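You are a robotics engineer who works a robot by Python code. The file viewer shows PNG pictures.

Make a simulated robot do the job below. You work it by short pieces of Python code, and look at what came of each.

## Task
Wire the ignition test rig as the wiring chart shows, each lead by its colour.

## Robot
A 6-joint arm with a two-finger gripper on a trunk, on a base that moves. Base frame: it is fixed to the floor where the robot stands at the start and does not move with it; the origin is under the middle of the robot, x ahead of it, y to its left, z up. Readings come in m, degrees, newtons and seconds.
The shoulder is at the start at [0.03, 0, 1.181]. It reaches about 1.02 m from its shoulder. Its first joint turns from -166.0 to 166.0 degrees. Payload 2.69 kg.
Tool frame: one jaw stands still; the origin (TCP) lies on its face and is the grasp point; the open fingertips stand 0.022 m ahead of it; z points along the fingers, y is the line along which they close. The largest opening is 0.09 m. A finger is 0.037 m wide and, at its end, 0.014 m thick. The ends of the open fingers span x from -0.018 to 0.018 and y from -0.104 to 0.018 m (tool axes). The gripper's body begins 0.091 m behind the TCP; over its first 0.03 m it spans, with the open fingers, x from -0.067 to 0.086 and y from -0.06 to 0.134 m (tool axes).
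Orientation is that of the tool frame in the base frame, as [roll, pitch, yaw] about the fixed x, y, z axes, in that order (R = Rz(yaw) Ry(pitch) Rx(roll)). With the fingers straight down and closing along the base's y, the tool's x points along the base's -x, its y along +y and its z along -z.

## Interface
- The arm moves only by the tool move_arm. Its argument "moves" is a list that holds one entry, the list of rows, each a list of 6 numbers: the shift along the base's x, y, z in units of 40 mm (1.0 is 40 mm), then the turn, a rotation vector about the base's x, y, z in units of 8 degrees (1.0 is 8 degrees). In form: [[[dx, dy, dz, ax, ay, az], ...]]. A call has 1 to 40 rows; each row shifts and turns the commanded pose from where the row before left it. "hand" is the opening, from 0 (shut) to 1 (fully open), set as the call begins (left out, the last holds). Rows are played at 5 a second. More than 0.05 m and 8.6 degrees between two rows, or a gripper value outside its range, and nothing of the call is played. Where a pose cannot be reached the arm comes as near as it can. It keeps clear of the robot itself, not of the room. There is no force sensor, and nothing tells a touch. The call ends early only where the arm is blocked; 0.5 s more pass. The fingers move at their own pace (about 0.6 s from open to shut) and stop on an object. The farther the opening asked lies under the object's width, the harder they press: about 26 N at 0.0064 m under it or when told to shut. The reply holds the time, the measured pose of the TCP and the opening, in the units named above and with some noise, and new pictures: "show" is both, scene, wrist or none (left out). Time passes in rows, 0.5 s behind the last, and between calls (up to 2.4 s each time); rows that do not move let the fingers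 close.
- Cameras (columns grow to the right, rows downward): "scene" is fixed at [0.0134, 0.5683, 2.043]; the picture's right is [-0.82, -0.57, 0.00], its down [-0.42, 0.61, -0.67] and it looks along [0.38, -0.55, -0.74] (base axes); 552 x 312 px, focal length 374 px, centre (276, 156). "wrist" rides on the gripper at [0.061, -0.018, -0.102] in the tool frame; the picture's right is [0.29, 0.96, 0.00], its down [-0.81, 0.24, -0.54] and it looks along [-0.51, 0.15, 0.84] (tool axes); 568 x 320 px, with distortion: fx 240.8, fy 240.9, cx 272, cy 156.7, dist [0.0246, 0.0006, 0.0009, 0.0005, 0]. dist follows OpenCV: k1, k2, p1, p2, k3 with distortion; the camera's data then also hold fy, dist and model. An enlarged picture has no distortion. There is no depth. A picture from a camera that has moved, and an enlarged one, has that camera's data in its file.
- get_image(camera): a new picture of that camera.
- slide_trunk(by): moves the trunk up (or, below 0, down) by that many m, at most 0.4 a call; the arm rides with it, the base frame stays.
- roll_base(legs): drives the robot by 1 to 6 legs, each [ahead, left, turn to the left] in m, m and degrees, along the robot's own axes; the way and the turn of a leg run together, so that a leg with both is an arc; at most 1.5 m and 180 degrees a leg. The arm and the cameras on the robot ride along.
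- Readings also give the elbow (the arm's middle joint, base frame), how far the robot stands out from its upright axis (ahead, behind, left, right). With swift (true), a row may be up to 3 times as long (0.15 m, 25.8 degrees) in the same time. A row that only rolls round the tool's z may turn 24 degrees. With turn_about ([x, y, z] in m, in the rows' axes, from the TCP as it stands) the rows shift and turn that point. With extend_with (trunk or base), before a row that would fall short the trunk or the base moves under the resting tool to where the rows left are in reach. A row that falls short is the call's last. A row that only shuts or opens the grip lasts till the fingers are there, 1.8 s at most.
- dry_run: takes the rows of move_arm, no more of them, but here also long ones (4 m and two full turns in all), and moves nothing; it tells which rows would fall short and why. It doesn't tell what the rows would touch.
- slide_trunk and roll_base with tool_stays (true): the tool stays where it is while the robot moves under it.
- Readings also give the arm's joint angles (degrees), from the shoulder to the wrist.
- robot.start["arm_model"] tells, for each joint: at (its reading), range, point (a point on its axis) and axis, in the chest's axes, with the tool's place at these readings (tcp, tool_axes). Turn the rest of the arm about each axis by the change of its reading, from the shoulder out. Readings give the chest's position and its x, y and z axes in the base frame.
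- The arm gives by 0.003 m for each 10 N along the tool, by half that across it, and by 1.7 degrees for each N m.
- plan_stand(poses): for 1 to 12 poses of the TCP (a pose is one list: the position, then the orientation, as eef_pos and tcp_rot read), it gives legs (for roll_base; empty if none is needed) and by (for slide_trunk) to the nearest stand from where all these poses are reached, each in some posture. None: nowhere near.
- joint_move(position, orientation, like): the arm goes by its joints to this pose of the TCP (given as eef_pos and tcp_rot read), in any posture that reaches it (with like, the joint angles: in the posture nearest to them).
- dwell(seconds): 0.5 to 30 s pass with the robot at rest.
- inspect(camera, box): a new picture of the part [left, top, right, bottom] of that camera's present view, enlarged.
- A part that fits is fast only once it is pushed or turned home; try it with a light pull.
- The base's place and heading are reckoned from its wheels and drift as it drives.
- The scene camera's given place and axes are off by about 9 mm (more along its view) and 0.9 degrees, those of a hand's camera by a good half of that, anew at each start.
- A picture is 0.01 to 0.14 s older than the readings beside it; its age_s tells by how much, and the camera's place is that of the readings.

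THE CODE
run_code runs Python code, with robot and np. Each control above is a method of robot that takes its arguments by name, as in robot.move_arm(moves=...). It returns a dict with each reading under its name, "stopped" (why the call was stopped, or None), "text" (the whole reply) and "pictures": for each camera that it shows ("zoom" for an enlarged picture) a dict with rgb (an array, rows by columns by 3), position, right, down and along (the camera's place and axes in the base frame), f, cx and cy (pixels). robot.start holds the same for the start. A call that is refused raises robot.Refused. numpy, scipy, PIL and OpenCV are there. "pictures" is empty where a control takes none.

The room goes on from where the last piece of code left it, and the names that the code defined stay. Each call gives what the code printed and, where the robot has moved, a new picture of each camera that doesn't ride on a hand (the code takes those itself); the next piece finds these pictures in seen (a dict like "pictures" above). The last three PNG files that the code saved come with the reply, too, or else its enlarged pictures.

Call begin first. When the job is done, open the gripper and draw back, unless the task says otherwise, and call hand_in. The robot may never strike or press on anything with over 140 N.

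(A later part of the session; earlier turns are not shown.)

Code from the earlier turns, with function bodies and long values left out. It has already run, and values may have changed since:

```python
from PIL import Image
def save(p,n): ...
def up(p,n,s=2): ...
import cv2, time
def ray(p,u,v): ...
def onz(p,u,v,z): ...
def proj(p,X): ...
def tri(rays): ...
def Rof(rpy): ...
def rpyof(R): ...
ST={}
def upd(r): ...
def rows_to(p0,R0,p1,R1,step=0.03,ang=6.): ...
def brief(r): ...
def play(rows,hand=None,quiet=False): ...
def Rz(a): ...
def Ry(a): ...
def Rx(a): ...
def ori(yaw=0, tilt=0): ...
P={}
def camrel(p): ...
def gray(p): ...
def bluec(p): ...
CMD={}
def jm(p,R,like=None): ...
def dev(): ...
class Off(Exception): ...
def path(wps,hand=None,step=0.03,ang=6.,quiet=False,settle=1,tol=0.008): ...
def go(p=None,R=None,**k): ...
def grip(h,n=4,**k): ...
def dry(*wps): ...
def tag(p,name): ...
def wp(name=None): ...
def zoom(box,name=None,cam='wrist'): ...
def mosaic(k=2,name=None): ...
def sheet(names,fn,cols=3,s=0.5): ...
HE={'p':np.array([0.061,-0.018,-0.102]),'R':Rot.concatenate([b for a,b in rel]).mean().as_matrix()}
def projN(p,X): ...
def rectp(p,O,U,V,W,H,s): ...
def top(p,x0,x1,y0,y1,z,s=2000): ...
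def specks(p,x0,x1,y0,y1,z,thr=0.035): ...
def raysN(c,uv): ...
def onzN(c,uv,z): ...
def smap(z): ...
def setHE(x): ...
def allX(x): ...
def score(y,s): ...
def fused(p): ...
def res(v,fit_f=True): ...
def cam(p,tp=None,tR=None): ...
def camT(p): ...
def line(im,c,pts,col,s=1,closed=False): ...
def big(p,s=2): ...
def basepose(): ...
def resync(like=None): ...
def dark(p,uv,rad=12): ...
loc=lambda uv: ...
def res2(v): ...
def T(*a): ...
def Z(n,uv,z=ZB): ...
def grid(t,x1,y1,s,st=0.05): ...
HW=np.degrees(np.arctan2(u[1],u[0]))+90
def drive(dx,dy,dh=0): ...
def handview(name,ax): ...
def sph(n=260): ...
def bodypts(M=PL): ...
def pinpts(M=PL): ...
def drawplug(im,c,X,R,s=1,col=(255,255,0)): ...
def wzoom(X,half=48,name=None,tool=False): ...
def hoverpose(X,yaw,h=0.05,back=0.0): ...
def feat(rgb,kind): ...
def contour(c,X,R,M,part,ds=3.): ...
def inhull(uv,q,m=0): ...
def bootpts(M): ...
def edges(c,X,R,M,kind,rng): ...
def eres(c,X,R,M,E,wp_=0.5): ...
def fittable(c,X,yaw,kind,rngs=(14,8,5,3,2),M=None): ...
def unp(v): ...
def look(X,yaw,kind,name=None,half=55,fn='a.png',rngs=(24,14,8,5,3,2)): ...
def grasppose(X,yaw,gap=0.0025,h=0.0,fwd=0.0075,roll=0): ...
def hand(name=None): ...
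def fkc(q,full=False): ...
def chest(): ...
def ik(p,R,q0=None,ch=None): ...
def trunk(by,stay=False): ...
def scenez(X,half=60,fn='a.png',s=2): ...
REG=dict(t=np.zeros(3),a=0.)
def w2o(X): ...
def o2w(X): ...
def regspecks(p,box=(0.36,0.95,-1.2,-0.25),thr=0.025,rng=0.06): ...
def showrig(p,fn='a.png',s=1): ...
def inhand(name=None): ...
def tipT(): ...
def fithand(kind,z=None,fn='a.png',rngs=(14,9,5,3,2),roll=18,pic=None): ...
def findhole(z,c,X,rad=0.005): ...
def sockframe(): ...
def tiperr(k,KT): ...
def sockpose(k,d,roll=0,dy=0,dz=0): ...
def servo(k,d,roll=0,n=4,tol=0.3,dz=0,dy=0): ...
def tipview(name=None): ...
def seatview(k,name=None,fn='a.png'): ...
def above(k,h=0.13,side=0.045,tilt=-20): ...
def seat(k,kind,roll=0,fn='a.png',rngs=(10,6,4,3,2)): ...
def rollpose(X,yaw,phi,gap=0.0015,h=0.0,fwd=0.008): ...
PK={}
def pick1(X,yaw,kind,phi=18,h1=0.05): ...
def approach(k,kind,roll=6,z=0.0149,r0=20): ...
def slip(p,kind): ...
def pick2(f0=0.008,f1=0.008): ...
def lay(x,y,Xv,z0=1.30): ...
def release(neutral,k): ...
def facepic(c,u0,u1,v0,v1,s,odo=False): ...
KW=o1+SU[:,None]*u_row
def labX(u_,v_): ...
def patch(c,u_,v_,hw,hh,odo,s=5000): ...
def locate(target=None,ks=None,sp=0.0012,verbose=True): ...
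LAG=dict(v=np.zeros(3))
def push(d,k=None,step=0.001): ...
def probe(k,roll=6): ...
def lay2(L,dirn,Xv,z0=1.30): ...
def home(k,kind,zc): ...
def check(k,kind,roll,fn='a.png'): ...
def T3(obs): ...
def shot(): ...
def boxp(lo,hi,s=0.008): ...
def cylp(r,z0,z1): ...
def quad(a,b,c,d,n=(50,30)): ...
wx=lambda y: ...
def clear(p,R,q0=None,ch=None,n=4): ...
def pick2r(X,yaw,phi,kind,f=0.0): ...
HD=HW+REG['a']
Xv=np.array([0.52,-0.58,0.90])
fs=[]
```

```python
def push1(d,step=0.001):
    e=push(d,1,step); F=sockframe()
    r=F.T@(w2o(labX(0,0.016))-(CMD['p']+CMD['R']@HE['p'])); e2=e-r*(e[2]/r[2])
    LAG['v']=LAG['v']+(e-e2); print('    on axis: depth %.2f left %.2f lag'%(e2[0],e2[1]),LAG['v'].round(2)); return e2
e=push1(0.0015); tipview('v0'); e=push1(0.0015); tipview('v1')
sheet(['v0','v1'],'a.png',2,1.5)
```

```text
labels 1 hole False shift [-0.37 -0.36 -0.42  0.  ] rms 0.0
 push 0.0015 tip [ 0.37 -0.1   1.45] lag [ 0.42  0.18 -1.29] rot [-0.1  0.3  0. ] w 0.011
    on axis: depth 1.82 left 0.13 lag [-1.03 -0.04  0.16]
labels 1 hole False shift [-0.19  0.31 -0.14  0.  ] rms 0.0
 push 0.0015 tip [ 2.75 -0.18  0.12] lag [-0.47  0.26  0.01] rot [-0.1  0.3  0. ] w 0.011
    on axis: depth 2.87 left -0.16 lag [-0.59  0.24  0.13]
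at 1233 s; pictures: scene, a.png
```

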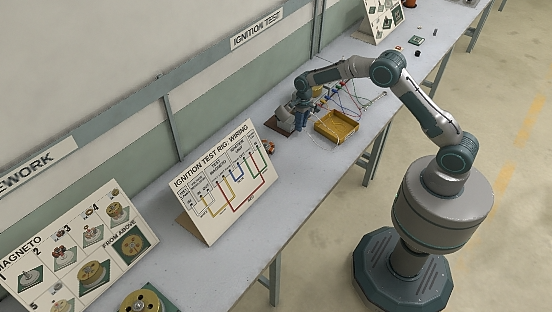

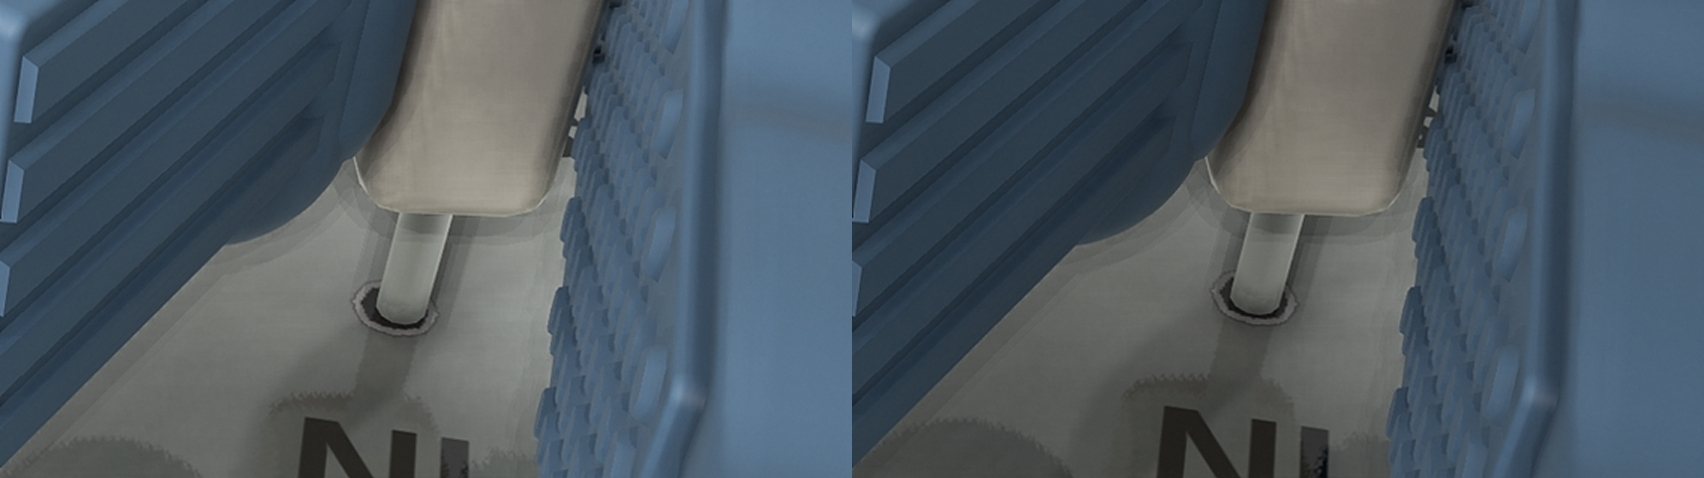

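```python
PK['slip']=0.; s0=slip(tipview('v0'),'white'); log=[]; L0=-0.6
for i in range(12):
    e=push1(0.002 if (not log or log[-1][0]<12) else 0.0012); sl=slip(tipview('v1' if i<3 else 'v2'),'white')-s0; lag=LAG['v'][0]-L0
    log.append((e[0]-sl,sl,lag)); print('   depth %.2f slip %.2f lag %.2f'%log[-1])
    if sl>0.6 or lag>6 or (lag>5 and e[0]>13.3): break
push1(-lag/1e3,0.002); push1(-0.0022); print('slip after pull',round(slip(tipview('v3'),'white')-s0,2))
sheet(['v0','v1','v2','v3'],'a.png',2,1.5)
```

```text
labels 1 hole False shift [-0.28 -0.01 -0.27  0.  ] rms 0.0
 push 0.002 tip [ 4.12 -0.17  0.22] lag [ 0.13  0.22 -0.14] rot [-0.1  0.4  0. ] w 0.011
    on axis: depth 4.34 left -0.13 lag [-0.09  0.19  0.08]
   depth 4.34 slip -0.00 lag 0.51
labels 1 hole False shift [-0.45 -0.03 -0.42  0.  ] rms 0.0
 push 0.002 tip [ 5.78 -0.13  0.43] lag [ 0.47  0.14 -0.34] rot [-0.1  0.4 -0.1] w 0.011
    on axis: depth 6.19 left -0.07 lag [0.06 0.08 0.09]
   depth 6.19 slip 0.00 lag 0.66
labels 1 hole False shift [-0.19 -0.14 -0.2   0.  ] rms 0.0
 push 0.002 tip [ 7.33 -0.07  0.17] lag [ 0.87 -0.07 -0.11] rot [-0.3  0.5 -0.4] w 0.011
    on axis: depth 7.49 left -0.04 lag [ 0.72 -0.09  0.06]
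   depth 7.49 slip -0.00 lag 1.32
labels 1 hole False shift [-0.12  0.1  -0.1   0.  ] rms 0.0
 push 0.002 tip [ 8.6  -0.08  0.05] lag [ 1.59  0.   -0.03] rot [-0.2  0.6 -0.3] w 0.011
    on axis: depth 8.64 left -0.07 lag [ 1.55 -0.    0.01]
   depth 8.64 slip -0.00 lag 2.15
labels 1 hole False shift [-0.15  0.03 -0.13  0.  ] rms 0.0
 push 0.002 tip [ 9.77 -0.1   0.07] lag [ 2.39  0.02 -0.12] rot [-0.2  0.7 -0.3] w 0.011
    on axis: depth 9.83 left -0.09 lag [ 2.33  0.01 -0.05]
   depth 9.83 slip 0.00 lag 2.93
labels 2 hole False shift [-1.24  0.18 -0.58  0.09] rms 0.16
 push 0.002 tip [12.47 -0.22  0.61] lag [ 2.09  0.14 -0.63] rot [-0.2  0.7 -0.2] w 0.011
    on axis: depth 13.00 left -0.13 lag [ 1.56  0.05 -0.02]
   depth 12.93 slip 0.07 lag 2.16
labels 1 hole False shift [-0.01 -0.06 -0.01  0.  ] rms 0.0
 push 0.0012 tip [13.26 -0.11  0.13] lag [ 2.16 -0.01 -0.03] rot [-0.4  0.4 -0.3] w 0.011
    on axis: depth 13.37 left -0.09 lag [ 2.05 -0.03  0.1 ]
   depth 13.28 slip 0.09 lag 2.65
labels 1 hole False shift [-0.25  0.05 -0.21  0.  ] rms 0.0
 push 0.0012 tip [14.19 -0.1   0.11] lag [ 2.39  0.01 -0.11] rot [-0.3  0.6 -0.3] w 0.011
    on axis: depth 14.28 left -0.08 lag [ 2.31 -0.   -0.01]
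   depth 14.23 slip 0.05 lag 2.91
labels 1 hole False shift [ 0.28 -0.07  0.23 -0.  ] rms 0.0
 push 0.0012 tip [14.55 -0.02 -0.28] lag [ 3.19 -0.06  0.22] rot [-0.3  0.7 -0.3] w 0.011
    on axis: depth 14.32 left -0.07 lag [ 3.42 -0.02 -0.05]
   depth 14.26 slip 0.06 lag 4.02
labels 1 hole False shift [ 0.33 -0.08  0.27 -0.  ] rms 0.0
 push 0.0012 tip [14.57 -0.03 -0.31] lag [ 4.35 -0.09  0.21] rot [-0.3  0.8 -0.4] w 0.011
    on axis: depth 14.32 left -0.08 lag [ 4.6  -0.04 -0.09]
   depth 14.25 slip 0.06 lag 5.20
labels 1 hole False shift [ 0.21  0.06  0.19 -0.  ] rms 0.0
 push -0.0052 tip [14.23 -0.07  0.06] lag [-0.39  0.02  0.09] rot [-0.2  0.3 -0.2] w 0.011
    on axis: depth 14.28 left -0.06 lag [-0.44  0.01  0.15]
labels 1 hole False shift [ 0.07  0.1   0.08 -0.  ] rms 0.0
 push -0.0022 tip [14.28 -0.05  0.03] lag [-2.57  0.11  0.23] rot [-0.1  0.   0. ] w 0.011
    on axis: depth 14.31 left -0.05 lag [-2.6   0.11  0.26]
slip after pull 0.07
at 1245 s; pictures: scene, a.png
```

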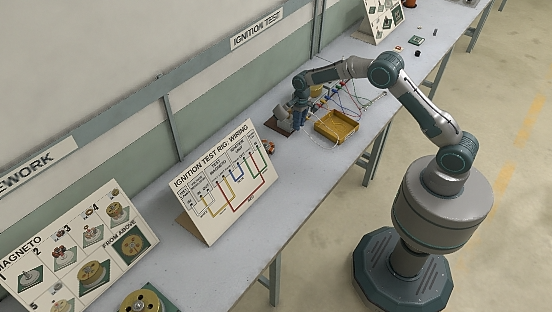

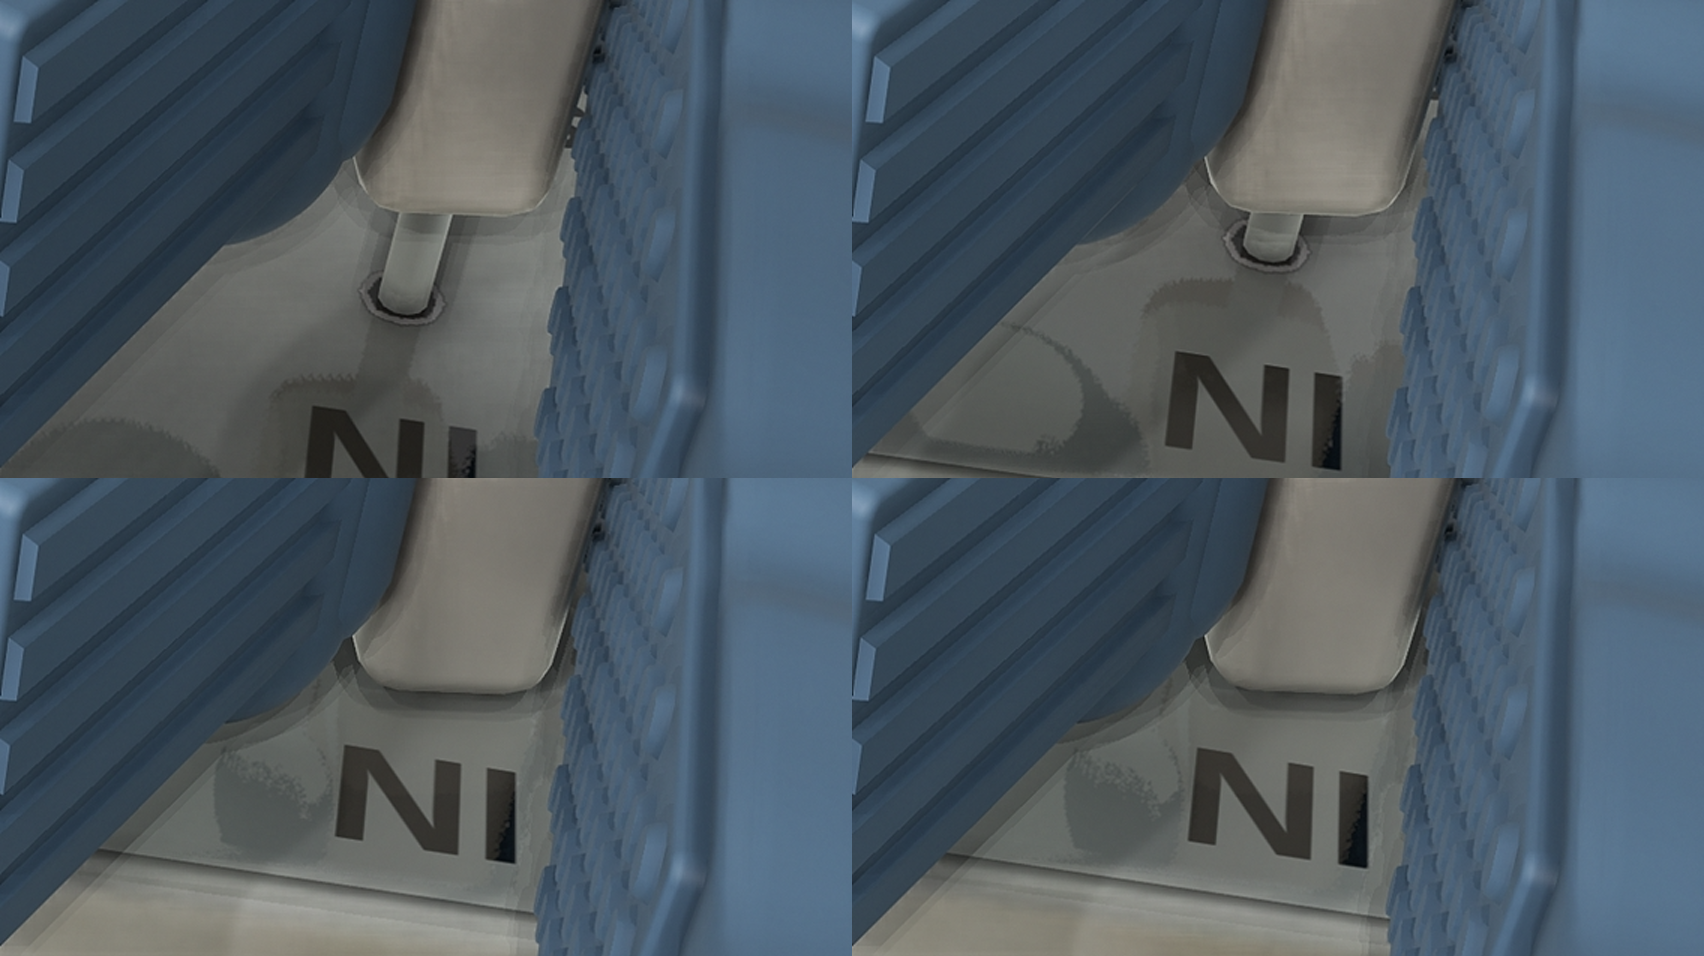

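```python
release(0.002,1); o=check(1,'white',-12,'a.png'); m=mosaic(3,'after1'); showrig(m,'b.png')
```

```text
t 1251.7 cmd [ 0.6038 -0.546   0.9285] dev mm [ 1.6 -2.7 -1. ] deg [-0.3  0.3  0.4] w 0.017 q [-2.1, 42.9, 0.0, 77.5, 6.7, 59.6, 0.1]
labels 4 hole False shift [-0.17 -0.46  0.84  0.07] rms 0.2
socket 1 gap mm 0.42 roll -19.6 side -0.2 med 0.27
at 1253 s; pictures: scene, a.png, b.png
```

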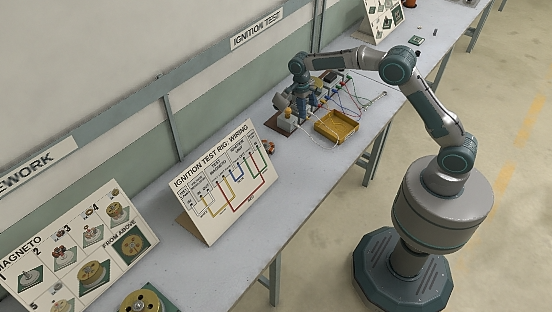

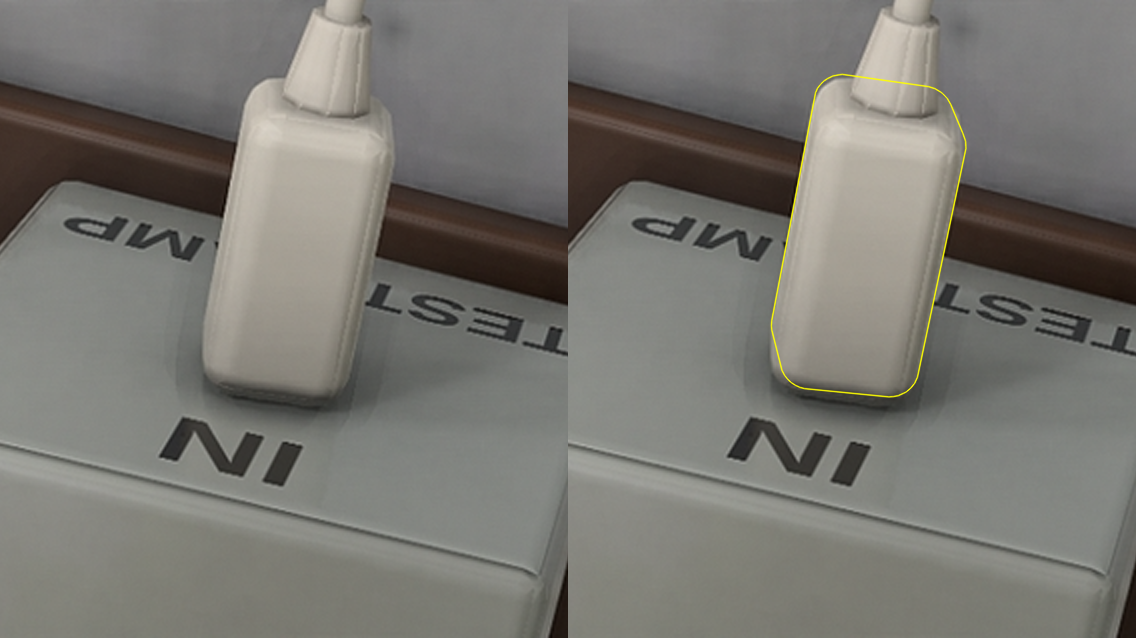

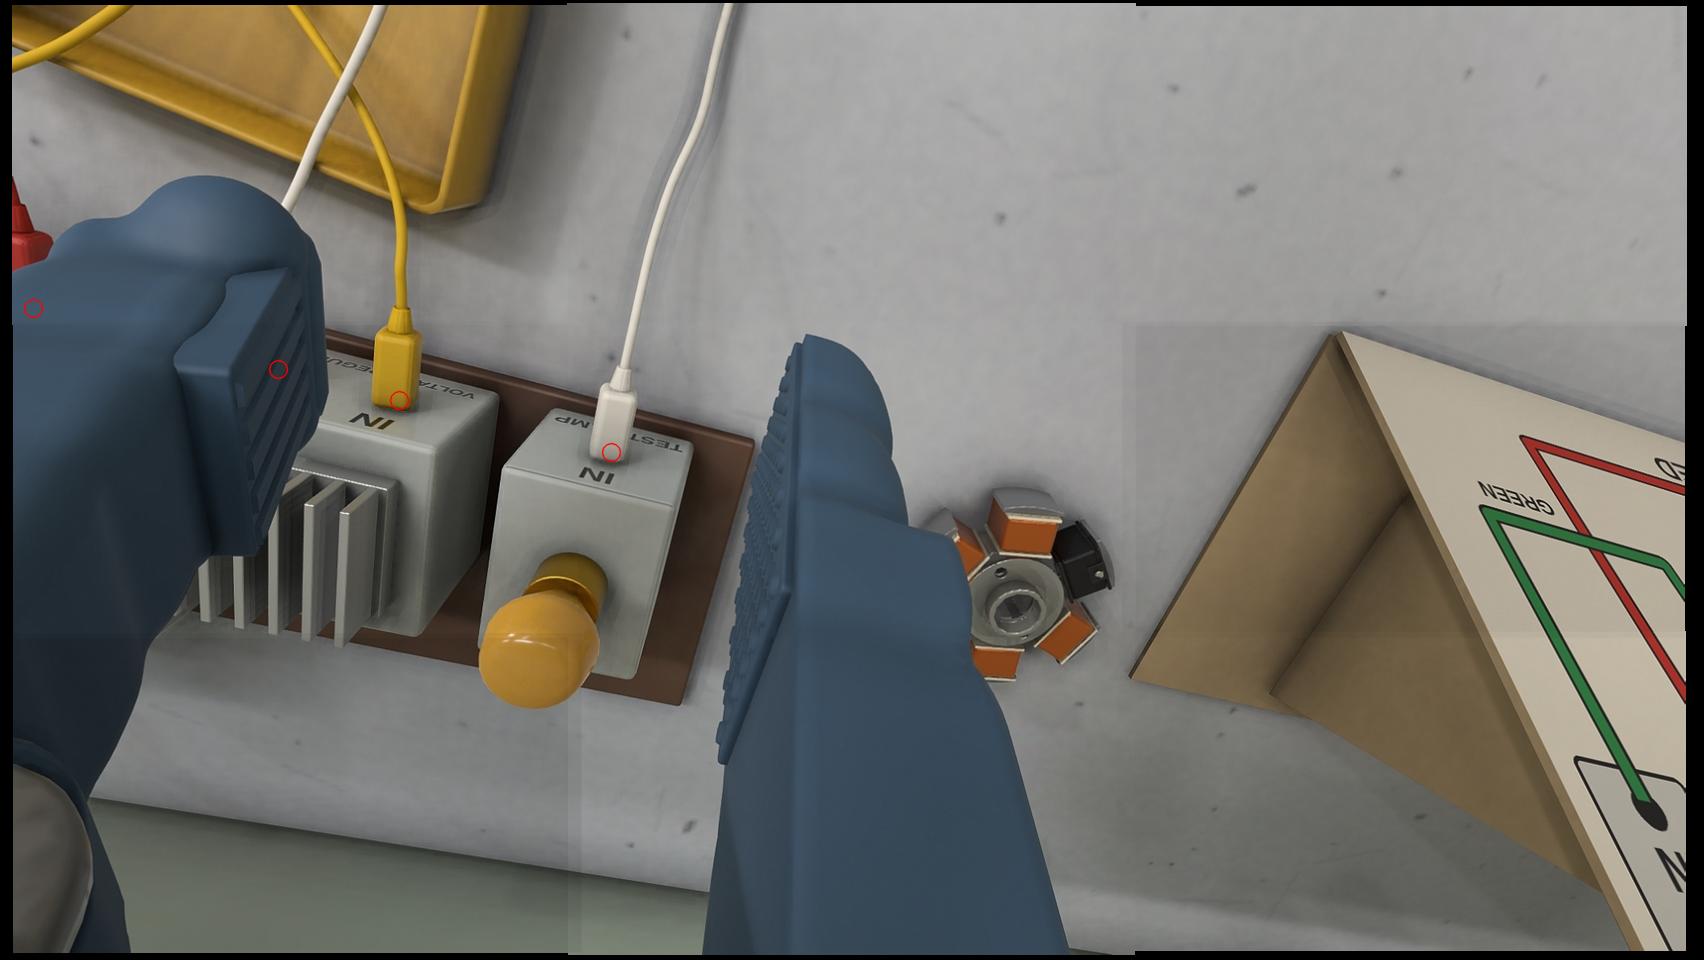

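```python
tiles=[]
go([0.62,-0.56,1.03],ori(HD,-15),hand=1.0,settle=0,quiet=True)
for k in range(1,11):
    X=w2o(KW[k-1]); R=ori(HD,-15); F=sockframe()
    cp=X+F@np.array([-0.004,0.03,0.27]); p=cp-R@HE['p']
    go(p,R,step=0.02,settle=3,quiet=True)
    z=wzoom(X+F@np.array([-0.012,0,0]),47); im=big(z)[::-1,::-1][100:540,400:736].copy()
    cv2.putText(im,str(k),(8,34),0,1.1,(255,255,0),2); tiles.append(im)
print(CMD['p'])
Image.fromarray(np.vstack([np.hstack(tiles[:5]),np.hstack(tiles[5:])])).save('a.png')
```

```text
t: 1255.5
eef_pos: [0.653, -0.5385, 1.0156]
tcp_rot: [180.0, -15.4, 178.3]
grip_width: 0.0901
joint angles: [-4.1, 72.4, 0.0, 6.6, 1.8, 116.0, 6.7]
elbow: [0.3505, -0.5696, 1.1398]
out of reach, approached as far as the arm can: row 3 (row 3: joint 5 at its end (1 is at the shoulder); short by 0.02 m and 0.0 degrees)
joints allow a turn about the tool's z of: [160.0, -60.0]
trunk travel left (down, up): [-0.121, 0.419]
robot x, y, heading: [-0.0774, -0.598, 0.3]
stands out: [0.843, 0.27, 0.27, 0.27]
chest position: [-0.07, -0.5994, 1.0538]
chest axes: [[1.0, 0.0051, -0.0044], [-0.0051, 1.0, -0.0003], [0.0044, 0.0003, 1.0]]
Traceback (most recent call last):
  File "code165", line 7, in <module>
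    go(p,R,step=0.02,settle=3,quiet=True)
    ~~^^^^^^^^^^^^^^^^^^^^^^^^^^^^^^^^^^^
  File "code16", line 22, in go
    def go(p=None,R=None,**k): return path([(p,R)],**k)
                                      ~~~~^^^^^^^^^^^^^
  File "code16", line 20, in path
    if r['stopped'] or np.linalg.norm(e)>tol*1e3 or np.linalg.norm(a)>3: print(r['text']); raise Off()
                                                                                           ^^^^^^^^^^^
Off
at 1255 s; pictures: scene
```

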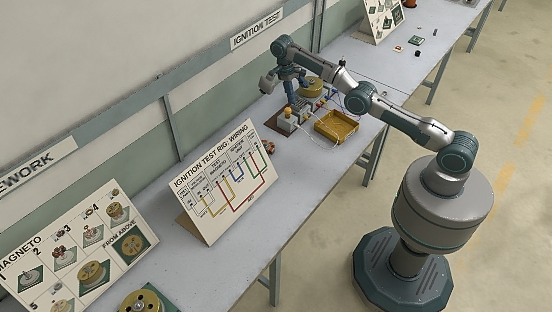

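```python
jm([0.52,-0.58,1.10],ori(0,0),like=[-3,35,0,75,0,70,3])
trunk(0.12)
go([0.42,-0.60,1.14],ori(0,0),settle=0,quiet=True)
drive(0.12,-0.19)
go([0.56,-0.76,1.15],ori(HD,-10),settle=3); m=mosaic(3,'f0'); regspecks(m,thr=0.02); REG['t'][2]=0; HD=HW+REG['a']
R=ori(HD,-15); F=sockframe()
for k in (1,10):
    p=w2o(KW[k-1])+F@np.array([-0.004,0.03,0.27])-R@HE['p']; print(p,ik(p,R))
Image.fromarray(m['rgb']).save('a.png')
```

```text
t 1258.2 p [0.5211, -0.5804, 1.0994] rpy [179.9, -0.2, 179.6] w 0.0901 q [-1.6, 22.7, 0.0, 84.1, 0.2, 73.2, 2.1] stop None
trunk [-0.241, 0.299] dev [ 0.5  0.9 -0.6]
[0.0449, -0.7855, 0.1] None [0.5391, -0.7909, 1.1406] [180.0, -0.2, -180.0]
t 1264.0 p [0.5386, -0.7904, 1.1408] rpy [180.0, -0.1, -180.0] w 0.0901 q [0.4, 13.2, 0.0, 111.1, 0.0, 55.8, -0.3] stop None
t 1265.1 cmd [ 0.56 -0.76  1.15] dev mm [-0.1  0.4 -1.5] deg [0.  0.1 0.2] w 0.0901 q [-2.9, 20.6, 0.0, 99.1, 0.8, 70.1, 4.0]
specks 161 matched 34 score 29.9 [-0.0063 -0.0029  1.4761] rms 0.54
[ 0.6772 -0.5179  1.0012] (array([-21.9,  56.9,   0. ,  59.1,   6.1,  77.8,  21.6]), 0.0)
[ 0.6627 -1.0104  1.0012] (array([ 19.1,  52.3,   0. ,  68.4,  -4.5,  73.6, -15.7]), 0.0)
at 1265 s; pictures: scene, a.png
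```

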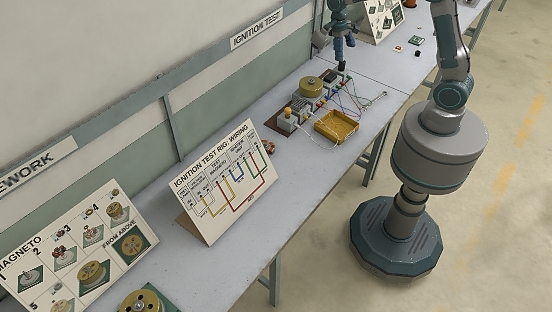

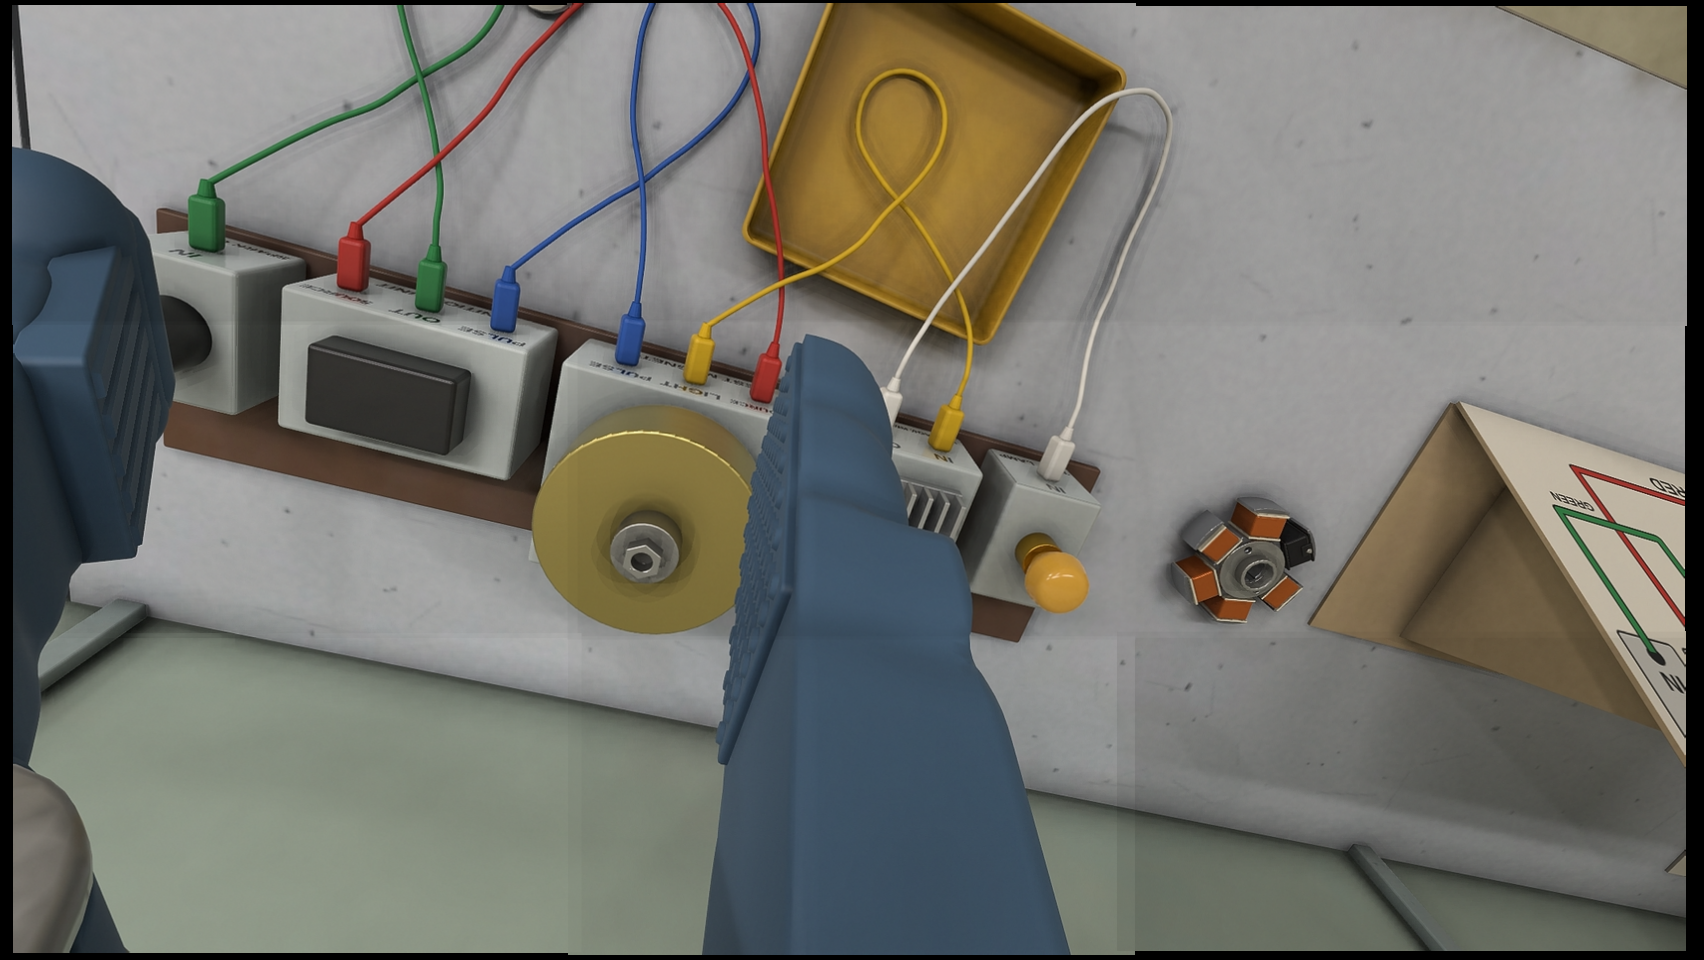

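```python
tiles=[]
for k in range(1,11):
    X=w2o(KW[k-1]); p=X+F@np.array([-0.006,0.03,0.31])-R@HE['p']
    go(p,R,step=0.02,settle=3,quiet=True)
    z=wzoom(X+F@np.array([-0.012,0,0]),47); im=big(z)[::-1,::-1][150:490,430:706].copy(); im=cv2.resize(im,None,fx=1.25,fy=1.25,interpolation=cv2.INTER_CUBIC)
    cv2.putText(im,str(k),(8,34),0,1.1,(255,255,0),2); tiles.append(im)
Image.fromarray(np.vstack([np.hstack(tiles[:5]),np.hstack(tiles[5:])])).save('a.png')
```

```text
at 1282 s; pictures: scene, a.png
```

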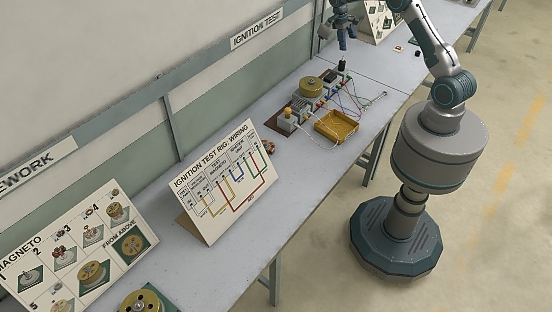

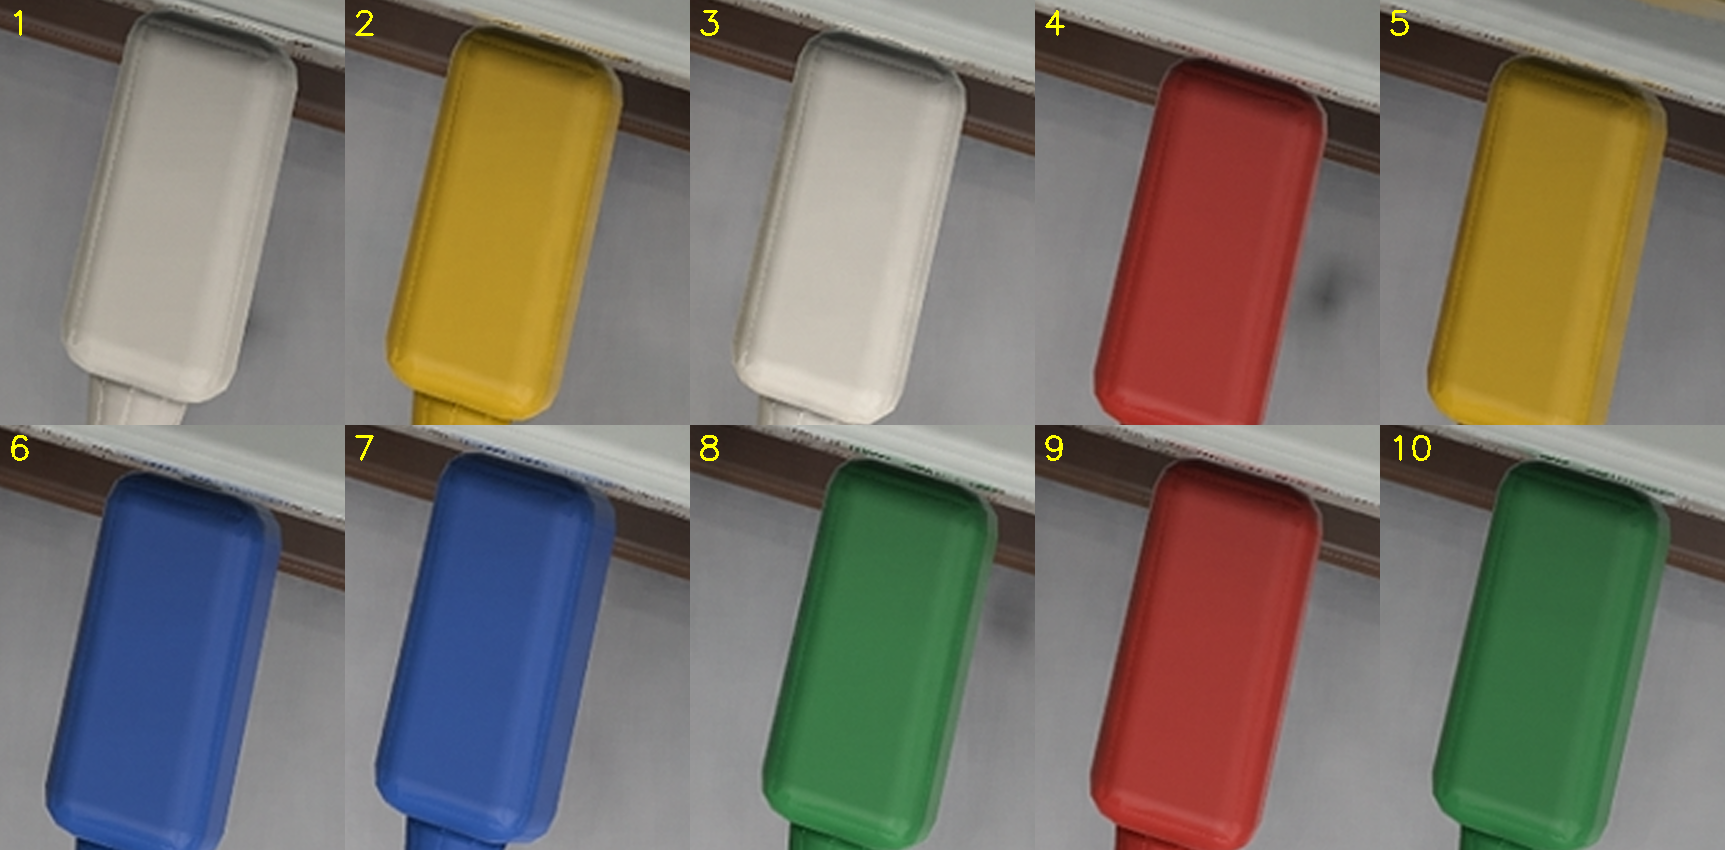

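```python
go([0.50,-0.85,1.18],ori(0,0),hand=1.0,settle=0,quiet=True)
go([0.40,-0.80,1.22],settle=1,quiet=True)
drive(-0.22,0.0)
robot.dwell(seconds=2)
a=np.array(robot.start['pictures']['scene']['rgb']); b=robot.get_image(camera='scene')['pictures']['scene']['rgb']
cr=lambda im:cv2.resize(im[50:260,150:410],None,fx=3.2,fy=3.2,interpolation=cv2.INTER_CUBIC)
Image.fromarray(np.hstack([cr(a),cr(b)])).save('a.png')
scenez(np.array([0.56,-0.78,0.84]),72,'b.png',2.5)
print(ST['r']['eef_pos'],ST['r']['grip_width'])
```

```text
[-0.1671, -0.7857, -0.2] None [0.1846, -0.8, 1.2191] [180.0, -0.1, -179.8]
t 1288.8 p [0.1854, -0.7997, 1.2183] rpy [180.0, -0.1, -179.8] w 0.0901 q [2.2, -10.4, 0.0, 125.1, 0.0, 65.3, -2.6] stop None
Traceback (most recent call last):
  File "code168", line 9, in <module>
    scenez(np.array([0.56,-0.78,0.84]),72,'b.png',2.5)
    ~~~~~~^^^^^^^^^^^^^^^^^^^^^^^^^^^^^^^^^^^^^^^^^^^^
  File "code48", line 13, in scenez
    if fn: up(z,fn,s)
           ~~^^^^^^^^
  File "code2", line 2, in up
    im=Image.fromarray(p['rgb']); im.resize((im.width*s,im.height*s),Image.LANCZOS).save(n)
                                  ~~~~~~~~~^^^^^^^^^^^^^^^^^^^^^^^^^^^^^^^^^^^^^^^^
TypeError: 'float' object cannot be interpreted as an integer
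at 1291 s; pictures: scene, a.png
```

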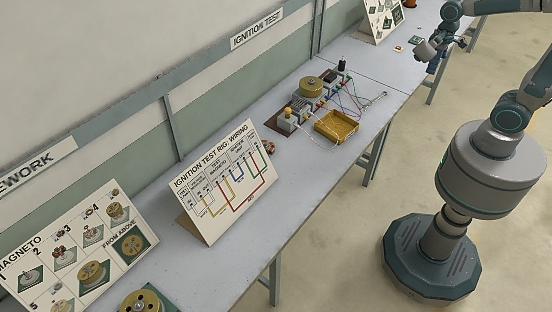

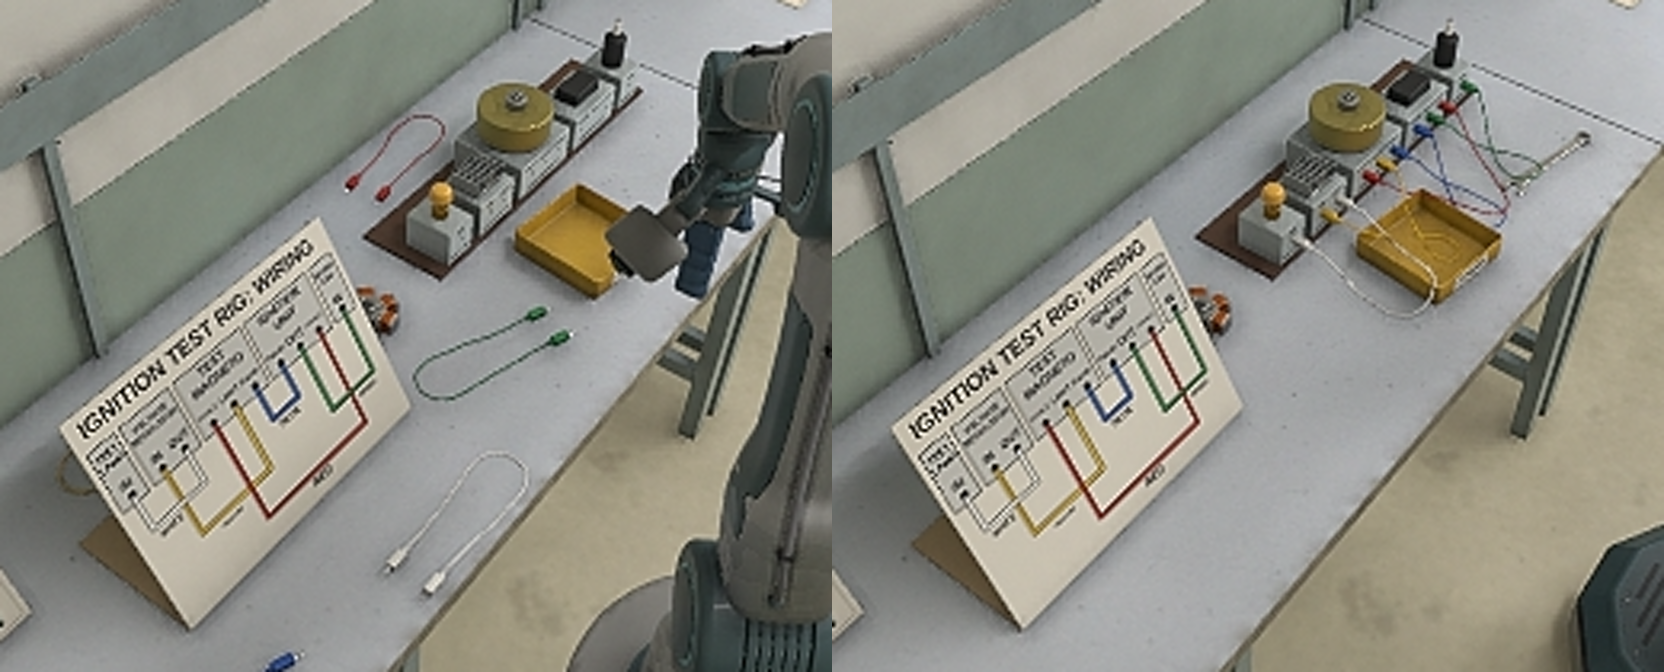

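```python
scenez(np.array([0.56,-0.78,0.84]),72,'b.png',3); print(ST['r']['eef_pos'],ST['r']['grip_width'])
```

```text
[0.1854, -0.7997, 1.2183] 0.0901
at 1291 s; pictures: b.png
```

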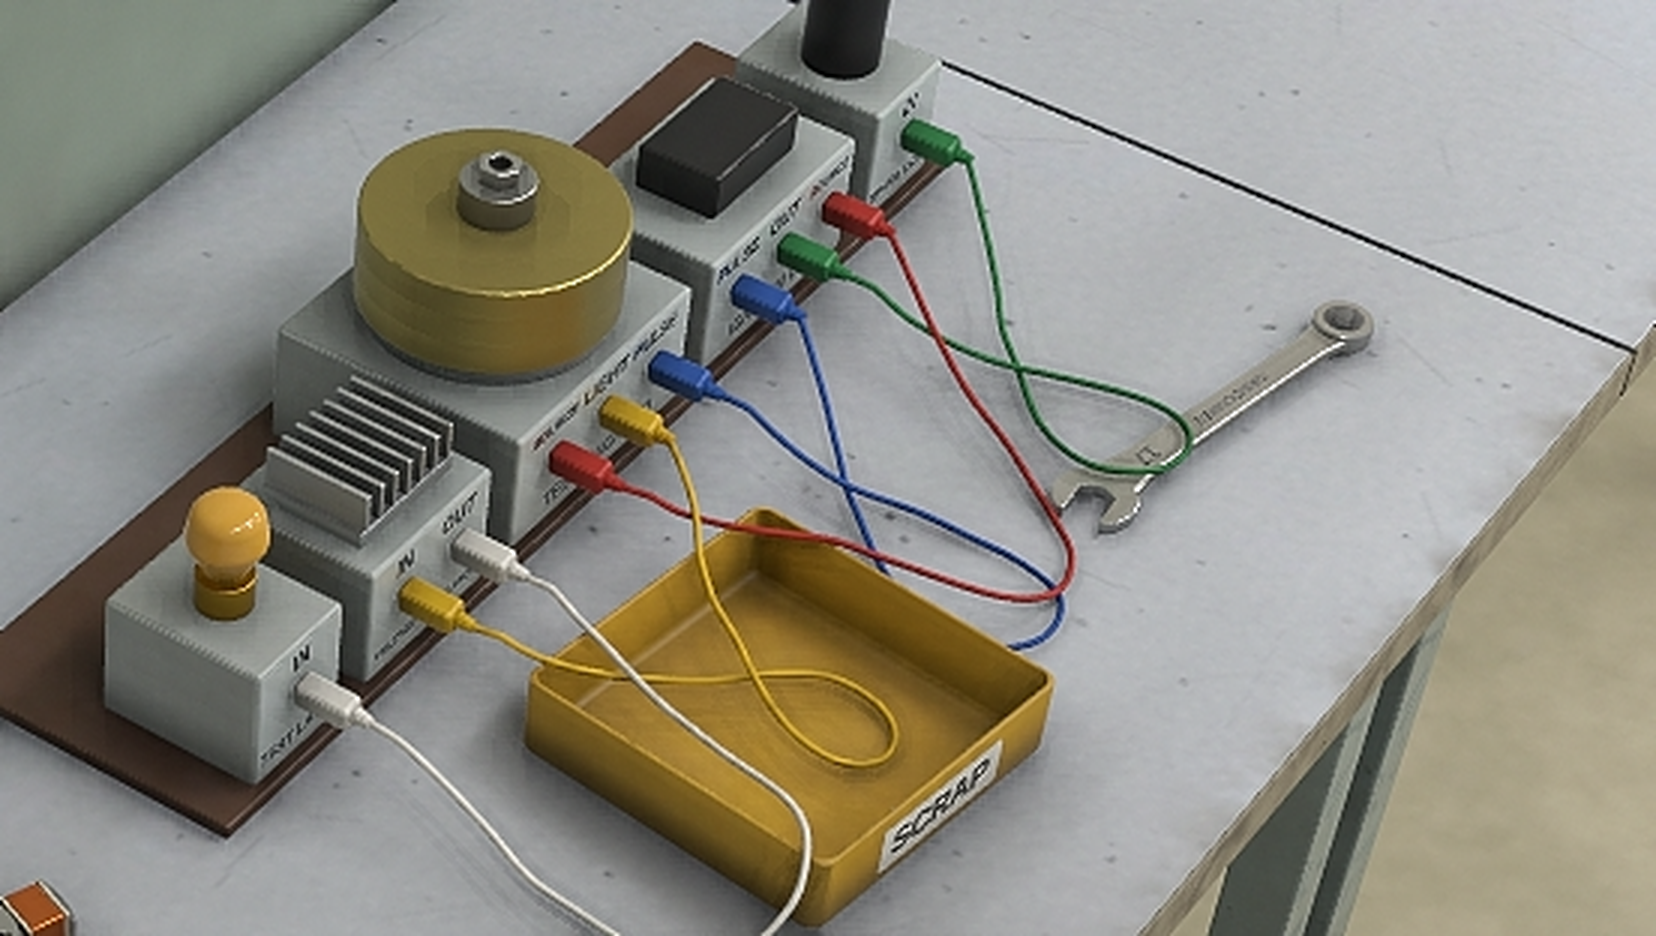

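Request:
hand_in()

```text
Handed in.
```

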